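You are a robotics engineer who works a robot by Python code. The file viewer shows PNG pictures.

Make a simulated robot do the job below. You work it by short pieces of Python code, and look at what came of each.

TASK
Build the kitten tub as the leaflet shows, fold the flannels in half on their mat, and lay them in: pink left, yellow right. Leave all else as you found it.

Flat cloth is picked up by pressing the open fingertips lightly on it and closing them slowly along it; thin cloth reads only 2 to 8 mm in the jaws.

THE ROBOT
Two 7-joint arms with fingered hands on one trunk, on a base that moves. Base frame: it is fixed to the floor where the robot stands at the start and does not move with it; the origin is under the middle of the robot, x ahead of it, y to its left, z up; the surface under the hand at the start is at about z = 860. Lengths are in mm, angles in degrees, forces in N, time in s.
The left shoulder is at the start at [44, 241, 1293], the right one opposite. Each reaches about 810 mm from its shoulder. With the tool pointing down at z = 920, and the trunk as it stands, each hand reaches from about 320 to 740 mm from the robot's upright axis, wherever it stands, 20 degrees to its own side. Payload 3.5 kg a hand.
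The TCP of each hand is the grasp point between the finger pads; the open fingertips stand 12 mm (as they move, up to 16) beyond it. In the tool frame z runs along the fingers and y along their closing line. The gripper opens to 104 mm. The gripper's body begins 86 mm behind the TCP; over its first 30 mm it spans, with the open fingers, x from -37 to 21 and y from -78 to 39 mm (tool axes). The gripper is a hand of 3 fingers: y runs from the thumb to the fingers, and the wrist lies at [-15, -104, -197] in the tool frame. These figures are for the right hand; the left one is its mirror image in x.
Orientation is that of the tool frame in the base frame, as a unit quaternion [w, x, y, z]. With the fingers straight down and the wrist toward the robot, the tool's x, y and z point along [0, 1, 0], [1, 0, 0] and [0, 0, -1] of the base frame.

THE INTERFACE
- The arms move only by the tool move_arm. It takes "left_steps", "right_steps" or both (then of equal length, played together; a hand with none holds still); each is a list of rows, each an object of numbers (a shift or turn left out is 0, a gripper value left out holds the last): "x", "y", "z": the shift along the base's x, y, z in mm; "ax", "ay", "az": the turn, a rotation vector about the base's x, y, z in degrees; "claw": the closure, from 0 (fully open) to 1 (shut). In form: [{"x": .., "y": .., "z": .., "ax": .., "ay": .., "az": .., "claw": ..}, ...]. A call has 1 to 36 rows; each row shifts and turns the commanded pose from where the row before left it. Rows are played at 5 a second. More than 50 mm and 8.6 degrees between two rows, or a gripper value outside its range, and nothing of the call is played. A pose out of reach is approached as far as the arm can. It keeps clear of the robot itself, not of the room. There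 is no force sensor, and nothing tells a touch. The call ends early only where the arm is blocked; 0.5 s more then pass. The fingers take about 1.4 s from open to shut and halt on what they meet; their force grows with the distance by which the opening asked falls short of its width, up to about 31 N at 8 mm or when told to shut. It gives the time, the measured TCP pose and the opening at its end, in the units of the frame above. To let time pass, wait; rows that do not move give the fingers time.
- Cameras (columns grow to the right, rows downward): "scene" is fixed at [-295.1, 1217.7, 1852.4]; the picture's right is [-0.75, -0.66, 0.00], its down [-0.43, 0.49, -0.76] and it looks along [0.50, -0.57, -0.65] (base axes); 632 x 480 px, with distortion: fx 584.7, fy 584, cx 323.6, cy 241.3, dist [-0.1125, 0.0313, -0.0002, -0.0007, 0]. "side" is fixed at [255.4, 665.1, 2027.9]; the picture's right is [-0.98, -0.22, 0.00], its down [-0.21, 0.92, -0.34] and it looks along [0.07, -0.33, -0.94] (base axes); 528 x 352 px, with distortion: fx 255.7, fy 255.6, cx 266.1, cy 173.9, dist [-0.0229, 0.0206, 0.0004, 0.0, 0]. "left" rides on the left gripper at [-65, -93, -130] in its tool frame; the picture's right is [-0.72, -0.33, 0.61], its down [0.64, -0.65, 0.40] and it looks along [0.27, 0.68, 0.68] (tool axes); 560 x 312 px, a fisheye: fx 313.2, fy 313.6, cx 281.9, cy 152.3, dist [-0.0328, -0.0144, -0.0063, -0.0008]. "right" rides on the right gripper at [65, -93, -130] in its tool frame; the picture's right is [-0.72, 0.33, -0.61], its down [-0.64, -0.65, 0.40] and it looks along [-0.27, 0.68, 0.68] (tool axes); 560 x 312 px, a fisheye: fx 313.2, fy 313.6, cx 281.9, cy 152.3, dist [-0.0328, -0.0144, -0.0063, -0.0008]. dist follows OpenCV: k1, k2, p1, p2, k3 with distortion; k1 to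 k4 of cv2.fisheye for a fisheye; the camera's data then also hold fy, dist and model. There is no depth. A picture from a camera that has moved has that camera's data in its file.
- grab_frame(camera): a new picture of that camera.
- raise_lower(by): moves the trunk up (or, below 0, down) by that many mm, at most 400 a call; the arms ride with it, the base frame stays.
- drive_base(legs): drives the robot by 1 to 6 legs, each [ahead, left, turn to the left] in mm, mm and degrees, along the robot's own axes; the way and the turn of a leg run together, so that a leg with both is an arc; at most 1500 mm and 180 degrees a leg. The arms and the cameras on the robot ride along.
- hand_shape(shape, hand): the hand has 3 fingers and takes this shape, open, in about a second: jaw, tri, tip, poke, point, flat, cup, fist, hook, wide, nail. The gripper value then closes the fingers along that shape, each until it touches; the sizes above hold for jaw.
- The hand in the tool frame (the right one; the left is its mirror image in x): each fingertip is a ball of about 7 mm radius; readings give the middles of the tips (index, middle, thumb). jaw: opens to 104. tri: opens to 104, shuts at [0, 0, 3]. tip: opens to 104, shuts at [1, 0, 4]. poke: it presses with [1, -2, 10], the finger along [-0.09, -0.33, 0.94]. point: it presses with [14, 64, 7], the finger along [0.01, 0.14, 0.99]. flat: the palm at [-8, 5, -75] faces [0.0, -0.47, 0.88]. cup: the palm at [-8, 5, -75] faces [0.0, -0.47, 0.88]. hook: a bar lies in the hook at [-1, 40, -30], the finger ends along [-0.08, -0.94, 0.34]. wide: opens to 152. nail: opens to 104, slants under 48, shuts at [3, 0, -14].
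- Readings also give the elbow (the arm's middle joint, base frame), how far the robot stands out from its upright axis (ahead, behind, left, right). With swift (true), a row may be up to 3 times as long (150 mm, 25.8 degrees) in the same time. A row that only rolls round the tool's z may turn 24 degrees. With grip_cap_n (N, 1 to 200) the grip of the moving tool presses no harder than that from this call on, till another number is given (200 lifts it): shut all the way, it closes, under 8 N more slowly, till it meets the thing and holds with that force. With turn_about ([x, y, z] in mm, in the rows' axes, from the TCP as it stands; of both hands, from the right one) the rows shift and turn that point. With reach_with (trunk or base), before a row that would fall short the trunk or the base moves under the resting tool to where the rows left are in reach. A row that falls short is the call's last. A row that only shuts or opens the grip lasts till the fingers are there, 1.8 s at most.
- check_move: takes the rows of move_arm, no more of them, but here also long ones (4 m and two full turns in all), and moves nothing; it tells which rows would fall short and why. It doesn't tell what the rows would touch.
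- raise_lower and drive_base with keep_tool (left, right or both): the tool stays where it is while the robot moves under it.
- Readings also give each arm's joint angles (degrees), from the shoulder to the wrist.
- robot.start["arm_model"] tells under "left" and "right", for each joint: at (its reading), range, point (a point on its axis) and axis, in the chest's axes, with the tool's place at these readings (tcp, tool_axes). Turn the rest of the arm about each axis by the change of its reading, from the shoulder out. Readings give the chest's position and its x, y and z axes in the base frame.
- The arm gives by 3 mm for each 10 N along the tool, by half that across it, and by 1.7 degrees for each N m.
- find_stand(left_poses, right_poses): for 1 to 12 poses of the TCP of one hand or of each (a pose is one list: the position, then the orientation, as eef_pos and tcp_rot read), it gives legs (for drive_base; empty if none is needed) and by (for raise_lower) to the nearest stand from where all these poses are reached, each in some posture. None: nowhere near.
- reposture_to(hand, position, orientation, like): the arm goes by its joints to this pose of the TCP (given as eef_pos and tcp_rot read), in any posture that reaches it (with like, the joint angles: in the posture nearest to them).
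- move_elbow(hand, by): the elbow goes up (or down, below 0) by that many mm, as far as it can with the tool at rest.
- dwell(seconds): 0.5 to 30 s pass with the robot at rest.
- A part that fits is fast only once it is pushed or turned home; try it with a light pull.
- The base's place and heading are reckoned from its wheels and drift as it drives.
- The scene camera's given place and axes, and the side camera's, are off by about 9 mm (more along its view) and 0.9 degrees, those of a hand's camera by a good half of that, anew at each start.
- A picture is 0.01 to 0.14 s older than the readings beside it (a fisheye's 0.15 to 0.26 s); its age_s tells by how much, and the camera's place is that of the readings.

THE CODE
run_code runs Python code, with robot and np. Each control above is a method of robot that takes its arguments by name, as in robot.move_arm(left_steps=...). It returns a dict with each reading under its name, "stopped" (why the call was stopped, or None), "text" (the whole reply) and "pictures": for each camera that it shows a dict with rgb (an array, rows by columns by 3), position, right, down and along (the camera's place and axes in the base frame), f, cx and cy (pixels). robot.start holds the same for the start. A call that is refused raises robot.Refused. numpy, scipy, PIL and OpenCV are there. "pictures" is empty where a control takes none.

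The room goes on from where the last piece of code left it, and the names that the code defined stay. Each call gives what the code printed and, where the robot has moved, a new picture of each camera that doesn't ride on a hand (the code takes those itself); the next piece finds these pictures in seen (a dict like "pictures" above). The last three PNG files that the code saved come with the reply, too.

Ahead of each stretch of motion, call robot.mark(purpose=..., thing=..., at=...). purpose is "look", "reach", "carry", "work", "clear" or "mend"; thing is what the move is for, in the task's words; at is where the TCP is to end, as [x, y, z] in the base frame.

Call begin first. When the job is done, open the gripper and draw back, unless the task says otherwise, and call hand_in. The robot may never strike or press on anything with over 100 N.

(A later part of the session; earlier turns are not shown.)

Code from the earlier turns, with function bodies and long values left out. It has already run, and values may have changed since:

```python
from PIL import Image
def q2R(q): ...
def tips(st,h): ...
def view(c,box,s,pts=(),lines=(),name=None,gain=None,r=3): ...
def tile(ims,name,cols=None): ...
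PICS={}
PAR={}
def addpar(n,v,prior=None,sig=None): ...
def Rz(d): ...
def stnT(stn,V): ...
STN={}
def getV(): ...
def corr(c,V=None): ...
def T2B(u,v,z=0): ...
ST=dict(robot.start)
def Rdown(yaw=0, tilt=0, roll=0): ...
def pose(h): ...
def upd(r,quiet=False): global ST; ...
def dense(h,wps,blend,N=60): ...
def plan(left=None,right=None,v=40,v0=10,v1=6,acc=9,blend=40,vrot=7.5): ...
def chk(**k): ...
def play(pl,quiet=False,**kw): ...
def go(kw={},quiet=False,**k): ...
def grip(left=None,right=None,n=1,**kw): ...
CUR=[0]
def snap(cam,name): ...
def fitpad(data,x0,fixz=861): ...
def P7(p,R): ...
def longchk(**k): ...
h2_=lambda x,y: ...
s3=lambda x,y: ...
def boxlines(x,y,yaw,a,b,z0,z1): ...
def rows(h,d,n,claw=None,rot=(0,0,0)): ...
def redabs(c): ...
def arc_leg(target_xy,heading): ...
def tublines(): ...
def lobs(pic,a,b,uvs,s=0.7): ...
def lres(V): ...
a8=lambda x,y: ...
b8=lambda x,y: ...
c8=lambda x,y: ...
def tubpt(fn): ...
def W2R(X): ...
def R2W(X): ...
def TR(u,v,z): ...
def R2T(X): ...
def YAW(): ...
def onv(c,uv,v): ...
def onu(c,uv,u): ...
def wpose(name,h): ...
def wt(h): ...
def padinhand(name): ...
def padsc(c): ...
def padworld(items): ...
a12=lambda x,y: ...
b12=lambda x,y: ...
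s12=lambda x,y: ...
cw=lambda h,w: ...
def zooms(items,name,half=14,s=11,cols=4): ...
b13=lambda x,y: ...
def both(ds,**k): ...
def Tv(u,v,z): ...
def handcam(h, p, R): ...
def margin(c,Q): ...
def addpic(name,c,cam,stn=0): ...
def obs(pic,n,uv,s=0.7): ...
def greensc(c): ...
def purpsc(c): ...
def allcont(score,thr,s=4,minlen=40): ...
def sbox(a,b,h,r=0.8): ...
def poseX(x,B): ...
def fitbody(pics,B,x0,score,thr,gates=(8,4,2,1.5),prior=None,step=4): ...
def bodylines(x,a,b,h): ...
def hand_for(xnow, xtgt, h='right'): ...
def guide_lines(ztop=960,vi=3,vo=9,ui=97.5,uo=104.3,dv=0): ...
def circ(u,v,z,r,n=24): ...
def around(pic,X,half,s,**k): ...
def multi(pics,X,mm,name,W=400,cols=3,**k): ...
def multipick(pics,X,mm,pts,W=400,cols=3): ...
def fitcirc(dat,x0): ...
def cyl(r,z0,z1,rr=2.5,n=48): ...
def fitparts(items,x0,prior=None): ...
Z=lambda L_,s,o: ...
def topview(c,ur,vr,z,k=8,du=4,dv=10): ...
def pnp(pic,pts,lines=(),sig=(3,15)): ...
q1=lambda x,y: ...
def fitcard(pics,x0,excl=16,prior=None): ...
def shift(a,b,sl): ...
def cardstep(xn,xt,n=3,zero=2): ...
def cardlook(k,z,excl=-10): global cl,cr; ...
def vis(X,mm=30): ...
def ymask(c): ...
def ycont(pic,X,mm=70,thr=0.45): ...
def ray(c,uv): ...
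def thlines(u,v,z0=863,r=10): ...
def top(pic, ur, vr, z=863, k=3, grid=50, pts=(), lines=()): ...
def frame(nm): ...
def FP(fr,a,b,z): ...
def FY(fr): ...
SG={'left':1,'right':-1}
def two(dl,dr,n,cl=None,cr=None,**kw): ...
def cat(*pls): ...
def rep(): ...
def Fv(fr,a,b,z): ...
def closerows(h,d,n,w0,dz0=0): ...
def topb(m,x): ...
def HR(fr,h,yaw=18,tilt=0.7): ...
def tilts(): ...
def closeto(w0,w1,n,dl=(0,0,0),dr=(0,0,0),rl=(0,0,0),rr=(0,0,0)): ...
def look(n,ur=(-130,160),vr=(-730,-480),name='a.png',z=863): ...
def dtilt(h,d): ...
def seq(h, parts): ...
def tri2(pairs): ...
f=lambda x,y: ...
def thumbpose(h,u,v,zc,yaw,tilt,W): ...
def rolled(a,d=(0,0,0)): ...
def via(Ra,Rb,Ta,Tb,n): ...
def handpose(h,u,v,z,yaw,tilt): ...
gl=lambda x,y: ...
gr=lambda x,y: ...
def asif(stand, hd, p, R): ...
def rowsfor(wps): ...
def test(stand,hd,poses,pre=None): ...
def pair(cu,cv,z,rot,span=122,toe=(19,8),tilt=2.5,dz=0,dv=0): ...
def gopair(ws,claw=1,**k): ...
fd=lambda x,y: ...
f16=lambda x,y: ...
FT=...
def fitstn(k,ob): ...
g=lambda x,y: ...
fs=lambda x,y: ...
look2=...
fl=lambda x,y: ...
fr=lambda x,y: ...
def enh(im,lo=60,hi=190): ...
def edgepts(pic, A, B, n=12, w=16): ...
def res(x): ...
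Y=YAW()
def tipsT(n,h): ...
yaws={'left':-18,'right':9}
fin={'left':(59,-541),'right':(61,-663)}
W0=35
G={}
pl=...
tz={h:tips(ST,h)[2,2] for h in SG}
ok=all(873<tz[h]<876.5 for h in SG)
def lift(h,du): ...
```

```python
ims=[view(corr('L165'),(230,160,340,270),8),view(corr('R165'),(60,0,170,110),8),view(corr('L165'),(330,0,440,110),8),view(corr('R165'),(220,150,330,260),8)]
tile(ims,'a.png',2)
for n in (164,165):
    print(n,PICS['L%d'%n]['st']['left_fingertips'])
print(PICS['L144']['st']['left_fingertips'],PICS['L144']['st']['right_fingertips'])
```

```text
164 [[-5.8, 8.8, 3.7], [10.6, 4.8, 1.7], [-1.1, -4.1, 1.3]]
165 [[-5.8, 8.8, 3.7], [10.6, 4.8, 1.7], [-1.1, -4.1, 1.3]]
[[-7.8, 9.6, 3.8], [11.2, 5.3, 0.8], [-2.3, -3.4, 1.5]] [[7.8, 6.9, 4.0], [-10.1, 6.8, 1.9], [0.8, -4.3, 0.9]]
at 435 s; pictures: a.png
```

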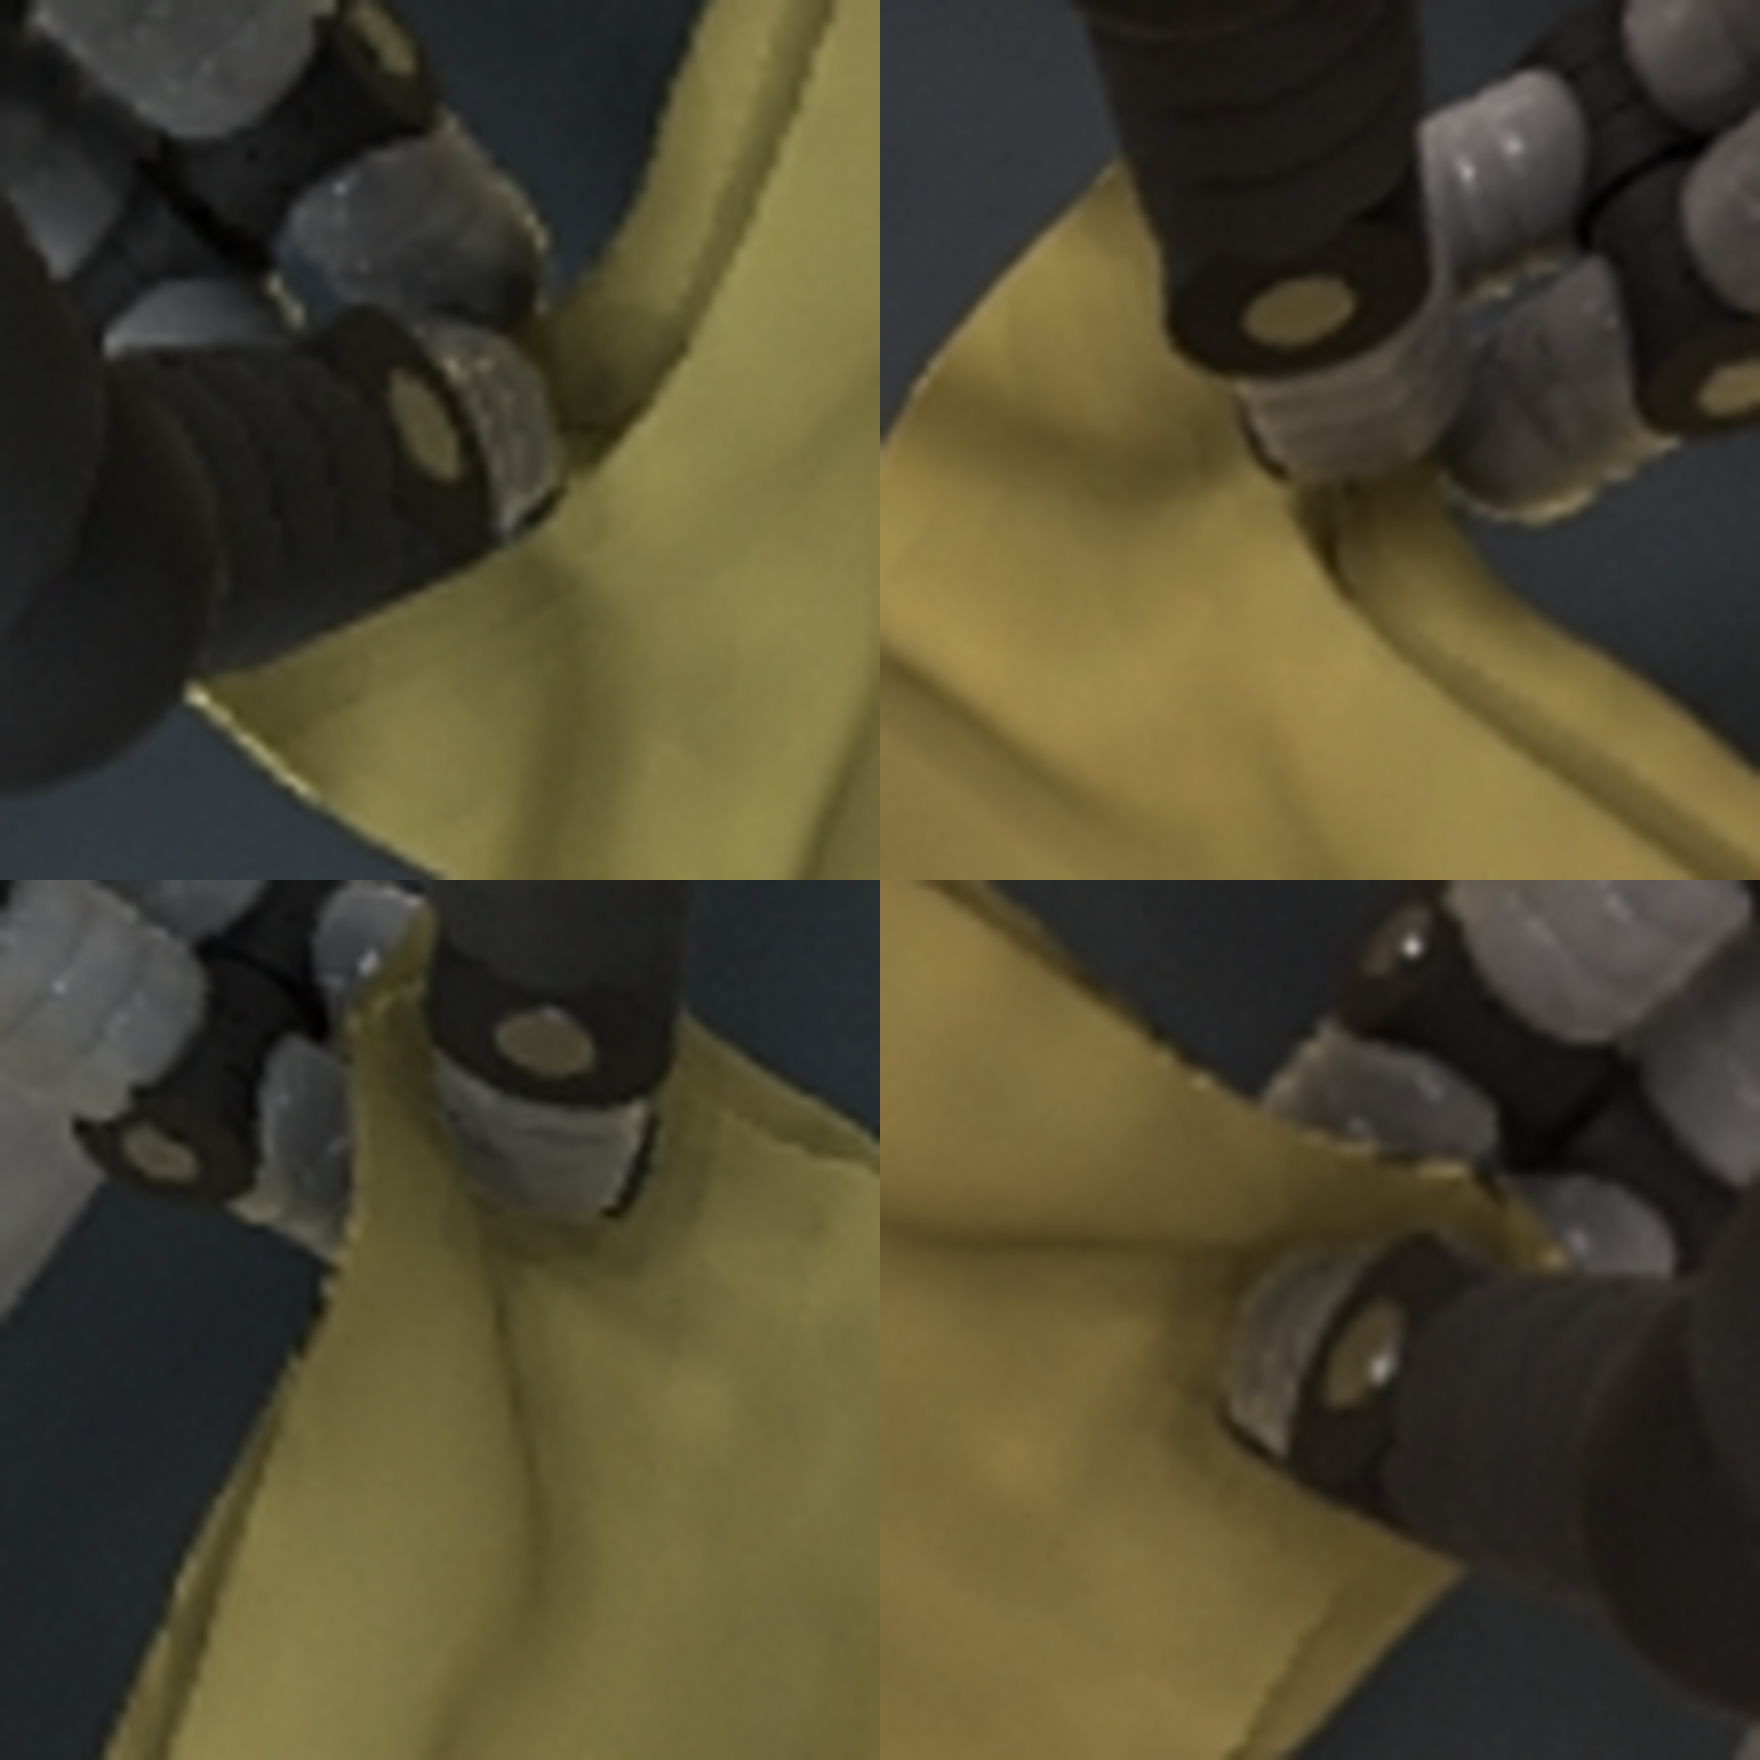

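```python
PK=dict(span=121.5,toe=(20,7))
ws=[pair(48,-599,985,3,tilt=-2.5,**PK),pair(72,-575,1065,18,tilt=0,**PK),pair(100,-547,1120,41,tilt=2.5,**PK)]
pl=gopair(ws,v=28,v0=8,v1=5,acc=6,blend=40,vrot=5.5)
print(len(pl['left_steps']),robot.check_move(**pl)['text'][:80])
robot.mark(purpose='carry',thing='yellow flannel',at=[float(x) for x in ws[-1]['right'][0]])
play(pl); rep(); print(ST['right_elbow'],R2T(np.array(ST['right_elbow'])),R2T(np.array(ST['left_elbow'])))
cL=snap('left','L166'); cR=snap('right','R166'); cS=snap('scene','S166'); cD=snap('side','D166')
W=Image.new('RGB',(1800,1300)); W.paste(view(cL,(0,0,560,312),1.6),(0,0)); W.paste(view(cR,(0,0,560,312),1.6),(900,0))
W.paste(view(cS,(400,20,550,153),6),(0,500)); W.paste(view(cD,(225,10,325,99),9),(900,500)); W.save('a.png')
```

```text
13 every row is in reach
left fingertips at the last pose, as now bent (base frame)
left [ 481.8 -207.2 1120.6] yaw 30.2 z [0.032, 0.023, -0.999] w 4.3 q [97.5, -2.6, -89.7, 91.7, 57.0, -105.3, 109.1]
right [ 575.2 -283.5 1119.1] yaw 57.5 z [0.024, 0.039, -0.999] w 6.5 q [69.5, 38.9, -50.9, 96.5, 72.2, -74.4, 0.3]
t 437.7 base [16.3, -235.5, 10.4] chest [41.8, -229.5, 1293.6]
left [  60.4 -502.3 1120.6] w 4.3 tips z [1117.2 1119.1 1119.1] [[-5.8, 8.8, 3.7], [10.6, 4.8, 1.7], [-1.1, -4.1, 1.3]]
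right [ 140.1 -592.9 1119.1] w 6.5 tips z [1116.8 1118.1 1118.2] [[7.4, 9.7, 2.8], [-11.0, 6.9, 1.3], [1.4, -3.2, 0.8]]
[362.4, -590.2, 1206.2] [-120.1 -860.6 1206.2] [ -62.1 -247.7 1311.5]
at 438 s; pictures: scene, side, a.png
```

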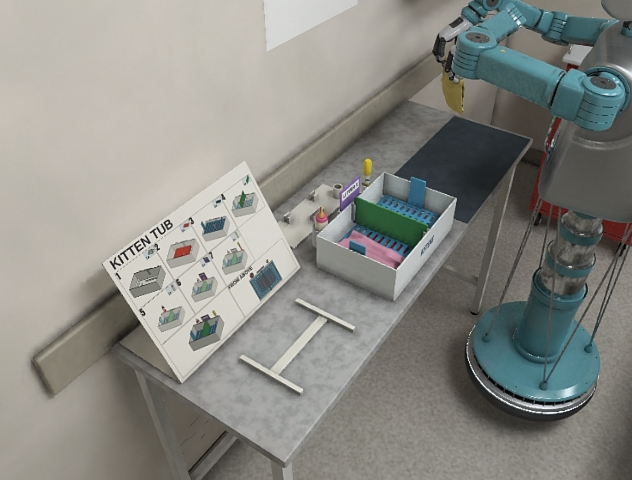

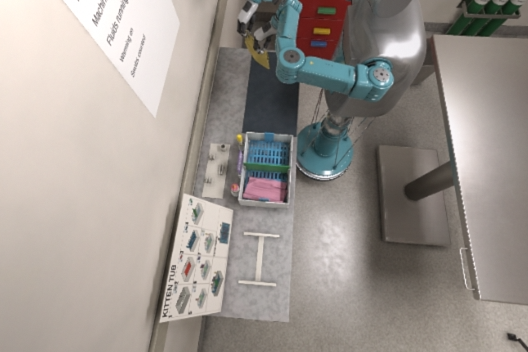

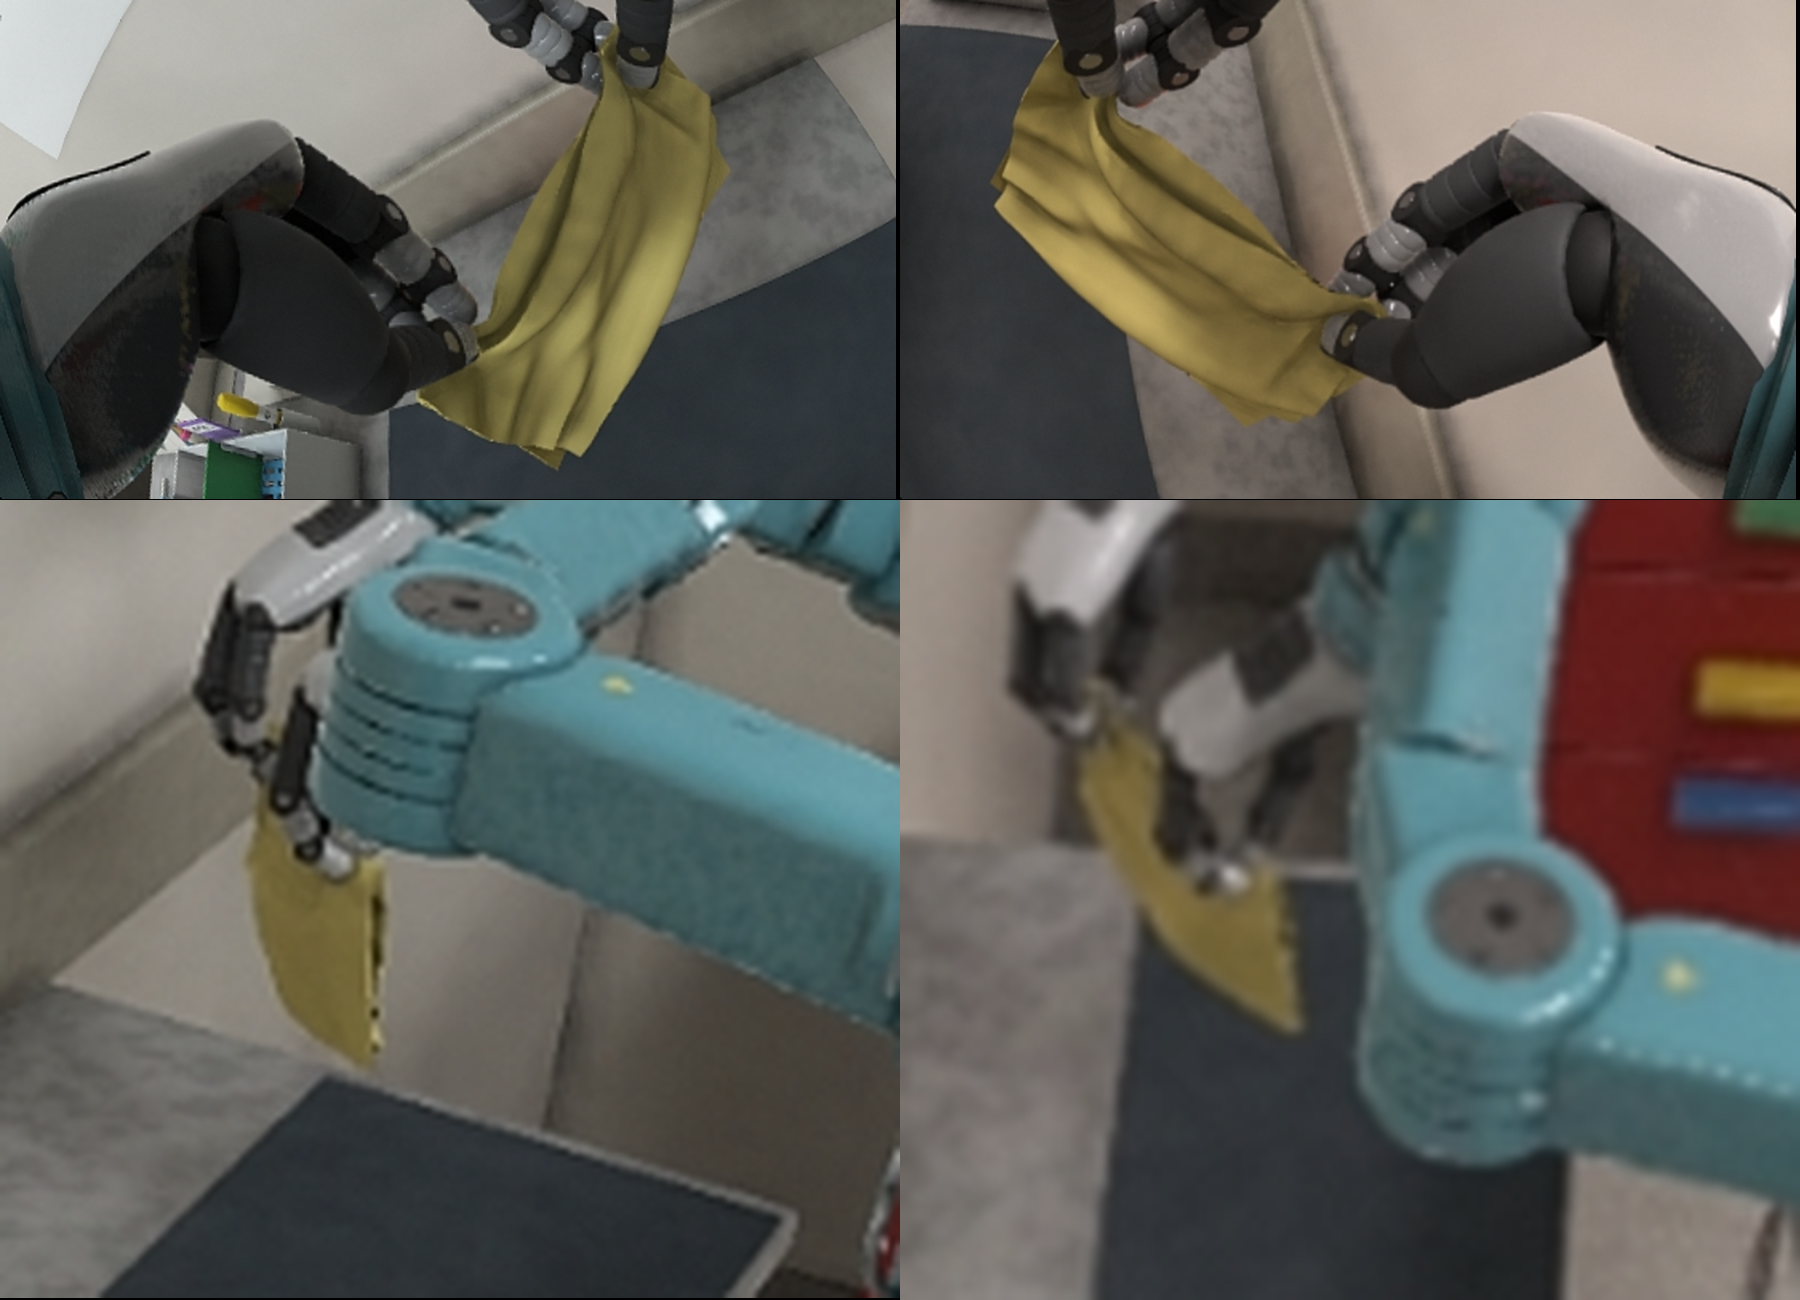

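```python
robot.mark(purpose='carry',thing='yellow flannel',at=[float(x) for x in TR(58,-135,1120)])
r=robot.drive_base(legs=[[0,0,49.0]]); upd(r)
CUR[0]=5; STN[5]=np.r_[ST['robot x, y, heading'][:2],0]; addpar('stn5',list(PAR['stn4']['v']),sig=[12,12,1.5]); PAR['stn5']['v']=PAR['stn4']['v'].copy()
Y=YAW(); rep(); look2(167,'a.png')
FT.update(tubNR=(-107.9,-163,963.7),tubFR=(107.9,-163,963.7),tubFL=(107.9,163,963.7),tabRN=(-21,-155.5,984),tabRF=(21,-155.5,984))
ims=[view(corr(c),(0,0,560,312),3.2,[T2B(*FT[k]) for k in FT],r=4) for c in ('L167','R167')]
tile(ims,'b.png',1)
```

```text
left [ 300.1  135.7 1120.9] yaw 79.4 z [0.003, 0.038, -0.999] w 4.4 q [97.4, -2.5, -89.6, 91.8, 56.9, -105.3, 109.0]
right [ 417.7  155.8 1118.6] yaw 106.8 z [-0.012, 0.041, -0.999] w 6.3 q [69.5, 38.9, -51.0, 96.5, 72.1, -74.5, 0.3]
t 440.8 base [17.8, -233.3, 59.5] chest [30.0, -212.5, 1294.4]
left [ -62.7 -134.2 1120.9] w 4.4 tips z [1116.4 1119.4 1120.1] [[-5.8, 8.5, 4.8], [10.6, 4.8, 1.7], [0.1, -3.9, 0.7]]
right [  56.6 -133.7 1118.6] w 6.3 tips z [1116.2 1117.6 1117.7] [[7.4, 9.7, 2.8], [-11.0, 6.9, 1.3], [1.4, -3.2, 0.8]]
at 442 s; pictures: scene, side, a.png, b.png
```

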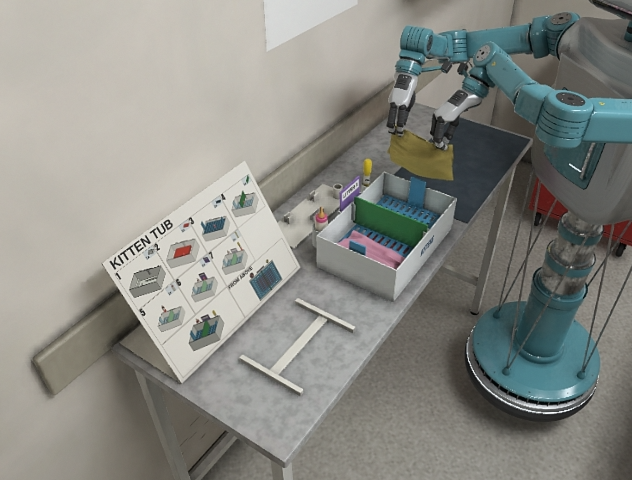

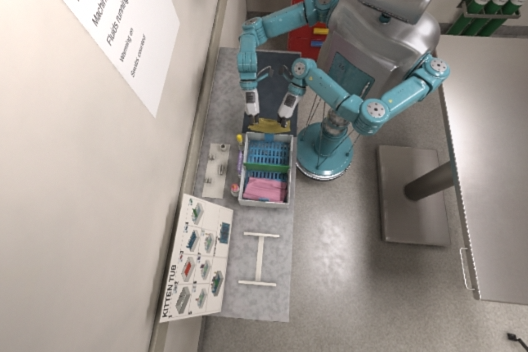

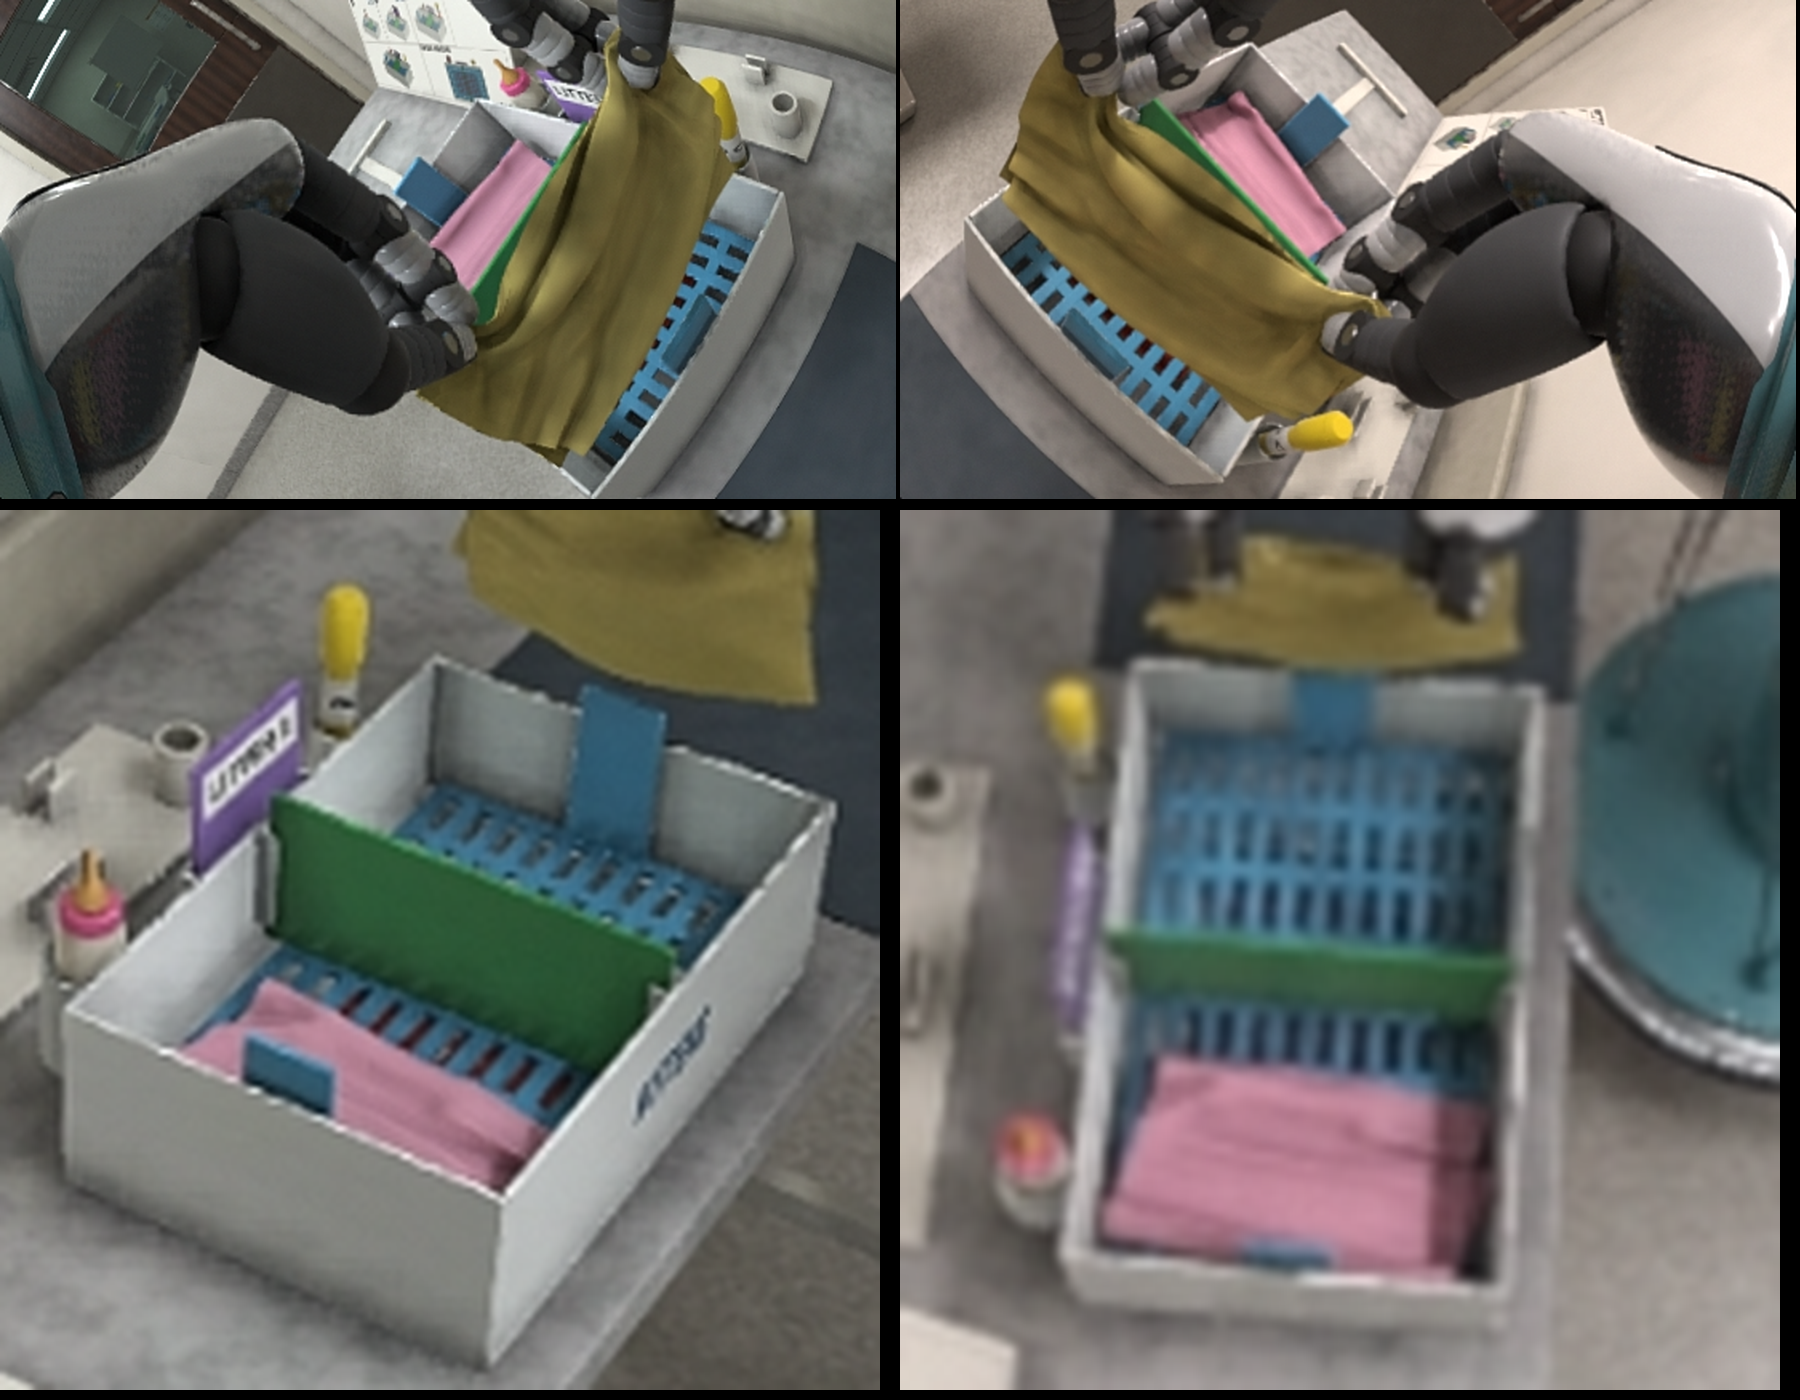

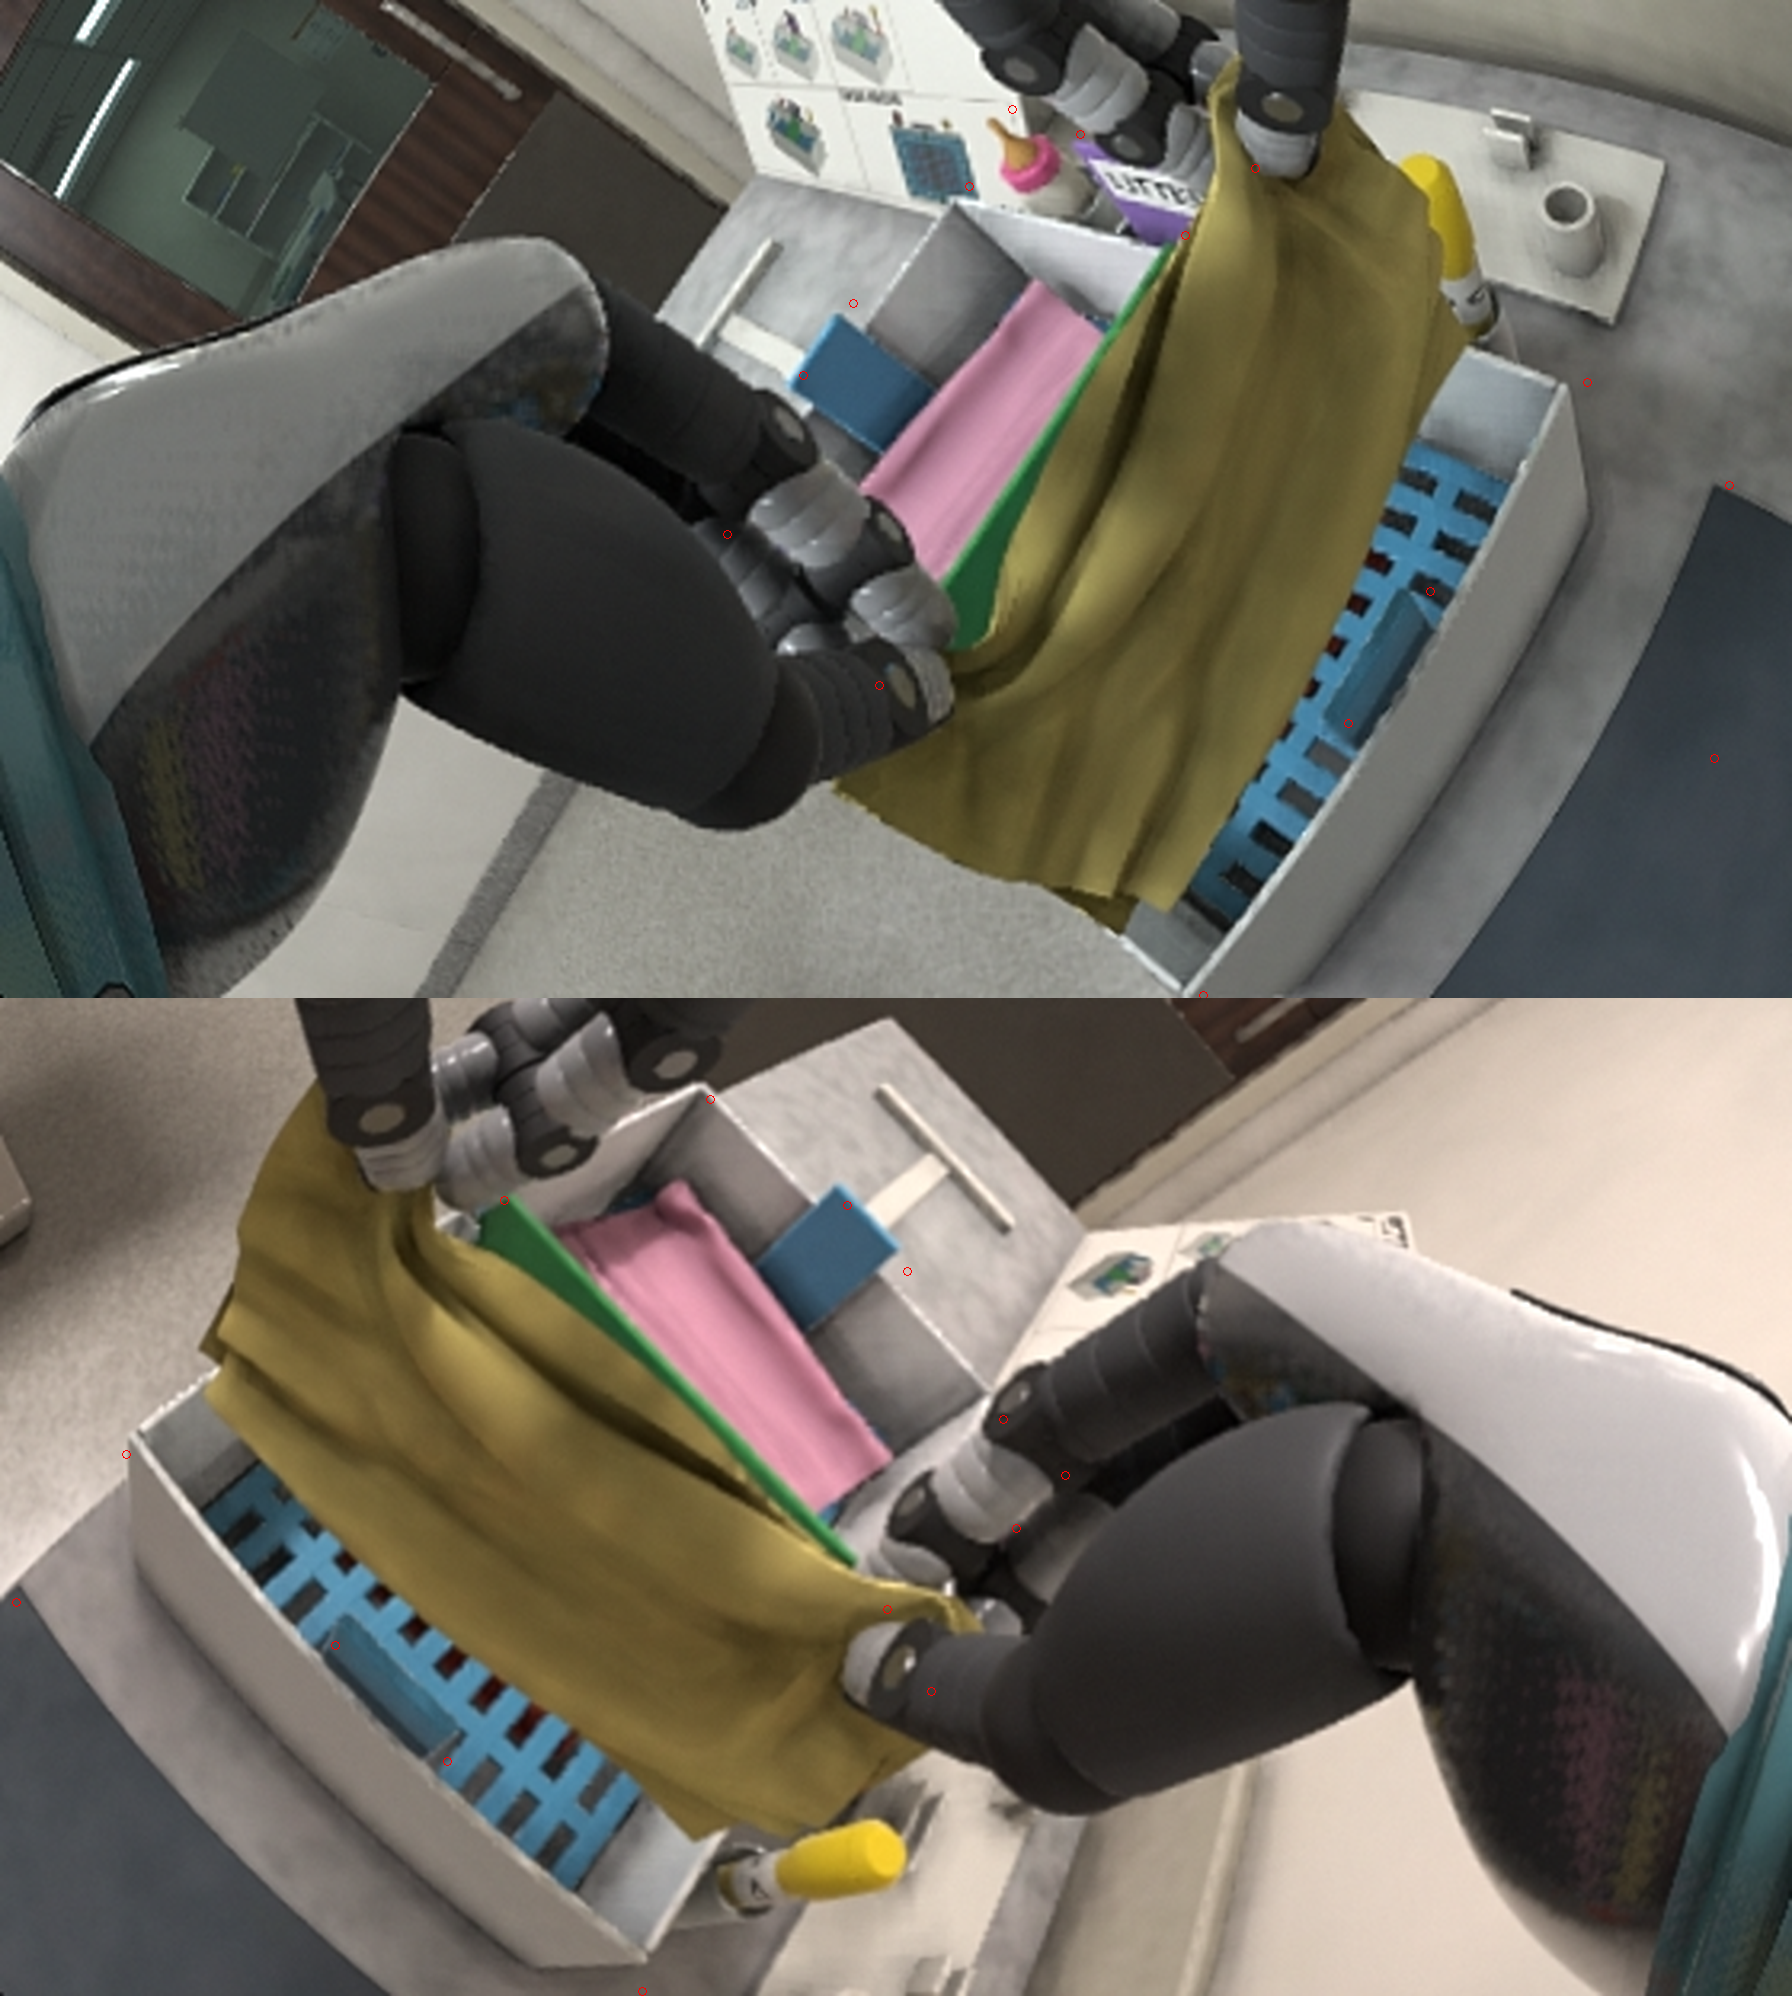

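```python
q=lambda x,y:np.array([(x+0.5)/3.2-0.5,((y%998)+0.5)/3.2-0.5])
ob=[('L167','tubFL',q(954,199)),('L167','tubFR',q(1564,384)),('L167','tubNR',q(1186,996)),('L167','matFL',q(1716,484)),('L167','tabLF',q(837,314)),('L167','tabLN',q(789,386)),('L167','bot',q(992,120)),
    ('R167','tubNL',q(702,1083)),('R167','tubNR',q(130,1436)),('R167','tubFR',q(645,1963)),('R167','matNL',q(20,1586)),('R167','tabLN',q(838,1185)),('R167','tabLF',q(898,1248))]
fitstn(5,ob); Y=YAW(); bx,by,bh=ST['robot x, y, heading']; print(); print(Y,R2T(np.array([bx,by,0])),bh-Y); rep()
s=lambda x,y:np.array([305+(x+0.5)/5.5-0.5,145+(y-510+0.5)/5.5-0.5]); d_=lambda x,y:np.array([220+(x-900+0.5)/8.8-0.5,115+(y-510+0.5)/8.8-0.5])
print('near lower',tri2([('L167',q(1121,934)),('R167',q(200,1350)),('S167',s(815,703)),('D167',d_(1521,653))]))
print('near lower hands',tri2([('L167',q(1121,934)),('R167',q(200,1350))]))
print('near top',tri2([('L167',q(1170,911)),('R167',q(206,1395))]))
print('far lower',tri2([('L167',q(1470,338)),('R167',q(697,1841))]))
W=Image.new('RGB',(1800,900)); W.paste(view(corr('S167'),(375,110,470,205),9.4),(0,0)); W.paste(view(corr('D167'),(235,100,305,150),12.8),(900,0)); W.save('a.png')
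```

```text
stn [-7.6 -2.6 -2.1]
L167 tubFL [-0.8 -0.4]; L167 tubFR [-0.5  0.1]; L167 tubNR [-0.4  0.4]; L167 matFL [-1.6  0.1]; L167 tabLF [-0.1  0.7]; L167 tabLN [-0.3  0.5]; L167 bot [0.1 0.5]; R167 tubNL [0.3 0.6]; R167 tubNR [-0.1  0.1]; R167 tubFR [0.  0.2]; R167 matNL [-0.4  1.1]; R167 tabLN [0.4 1. ]; R167 tabLF [0.4 1.4]; 
10.320068385369533 [-402.1 -451.7    0. ] 49.17993161463047
left [ -58.3 -139.2 1120.9] w 4.4 tips z [1116.4 1119.4 1120.1] [[-5.8, 8.5, 4.8], [10.6, 4.8, 1.7], [0.1, -3.9, 0.7]]
right [  61.  -140.5 1118.6] w 6.3 tips z [1116.2 1117.6 1117.7] [[7.4, 9.7, 2.8], [-11.0, 6.9, 1.3], [1.4, -3.2, 0.8]]
near lower (array([ -92.8, -153.9, 1018.6]), 2.3)
near lower hands (array([ -92.9, -152.5, 1015.3]), 3.0)
near top (array([ -78.9, -162. , 1022.5]), 3.3)
far lower (array([  77.6, -154. , 1031. ]), 2.8)
at 442 s; pictures: a.png
```

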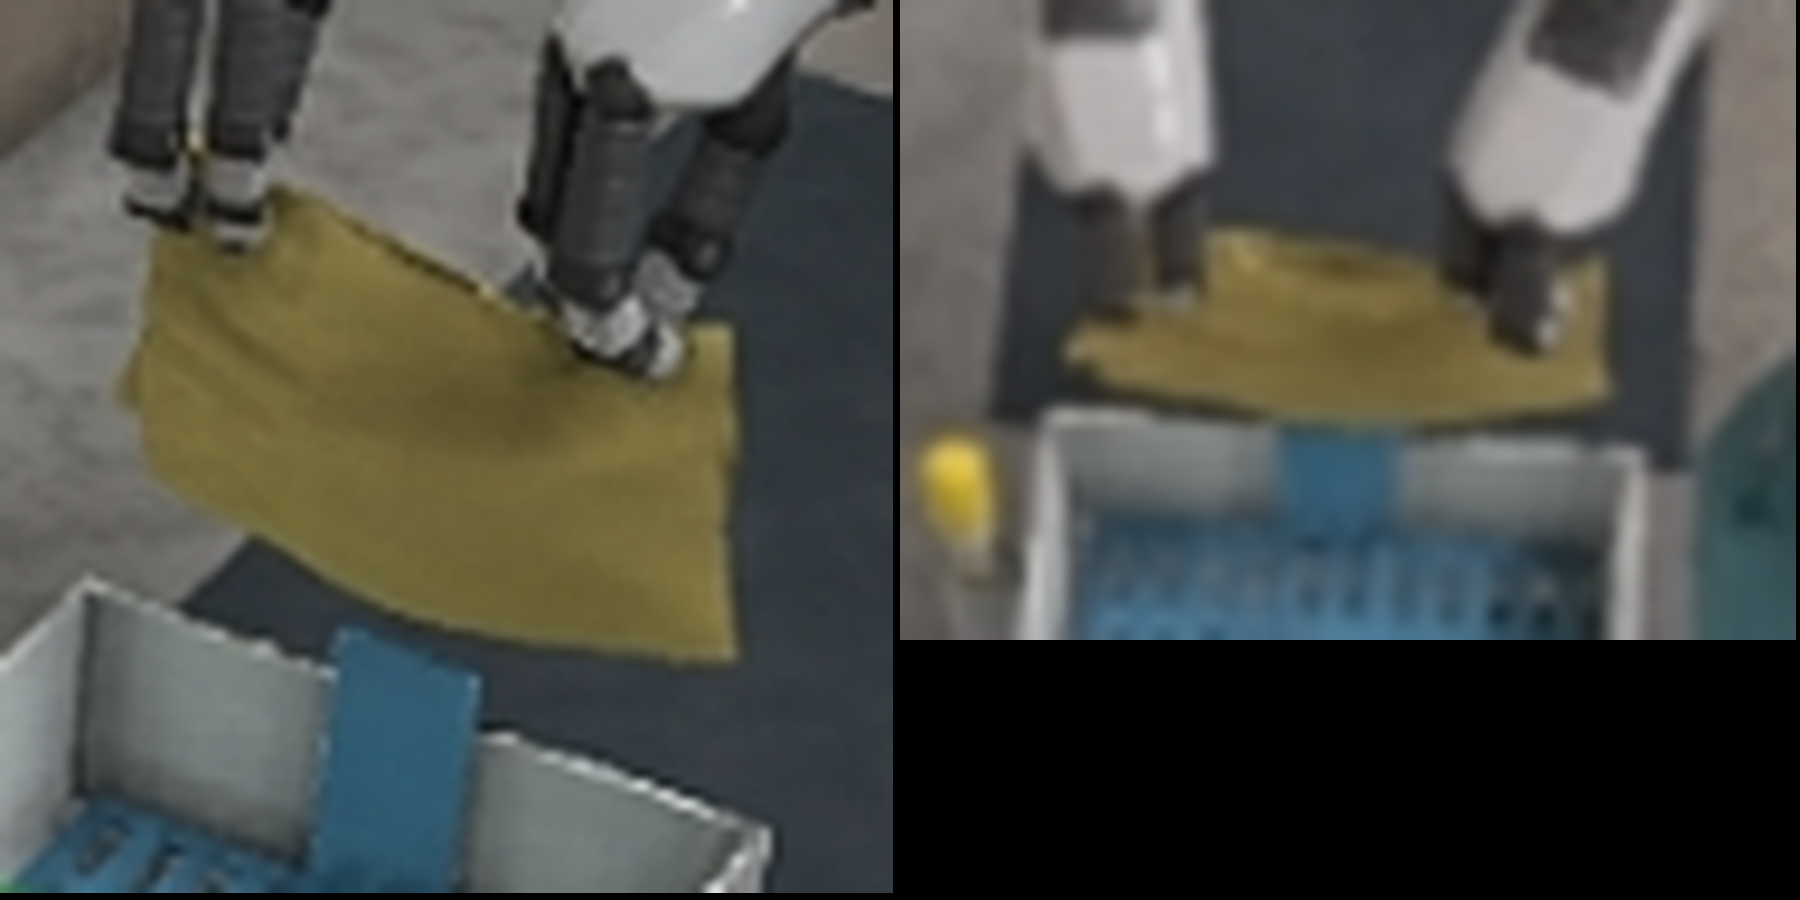

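```python
st=PICS['L149']['st']
for h in SG:
    R=q2R(st[h+'_tcp_rot']); print(h,np.degrees(np.arccos(-R[2,2])),np.degrees(np.arctan2(R[1,1],R[0,1]))-10.25)
W=Image.new('RGB',(1800,1800)); W.paste(view(corr('S149'),(300,110,450,260),6),(0,0)); W.paste(view(corr('D149'),(220,115,310,205),10),(900,0))
# outline of the present right hand in the side view, with a grid of tool-frame points
p,R=pose('right'); Rs,ts=stnT(5,getV())
pts=[Rs@(p+R@np.array(a))+ts for a in [(0,0,0),(-28,30,-60),(-37,-55,-116),(-50,-65,-140),(-55,-104,-197),(65,-93,-130),(0,40,-60),(0,33,-30)]]
W.paste(view(corr('D167'),(220,40,310,130),10,pts,r=4),(0,900)); W.paste(view(corr('S167'),(370,20,490,140),7.5,pts,r=4),(900,900)); W.save('a.png')
```

```text
left 13.147539980781032 71.12593064994834
right 12.707594796815464 98.0304440168787
at 442 s; pictures: a.png
```

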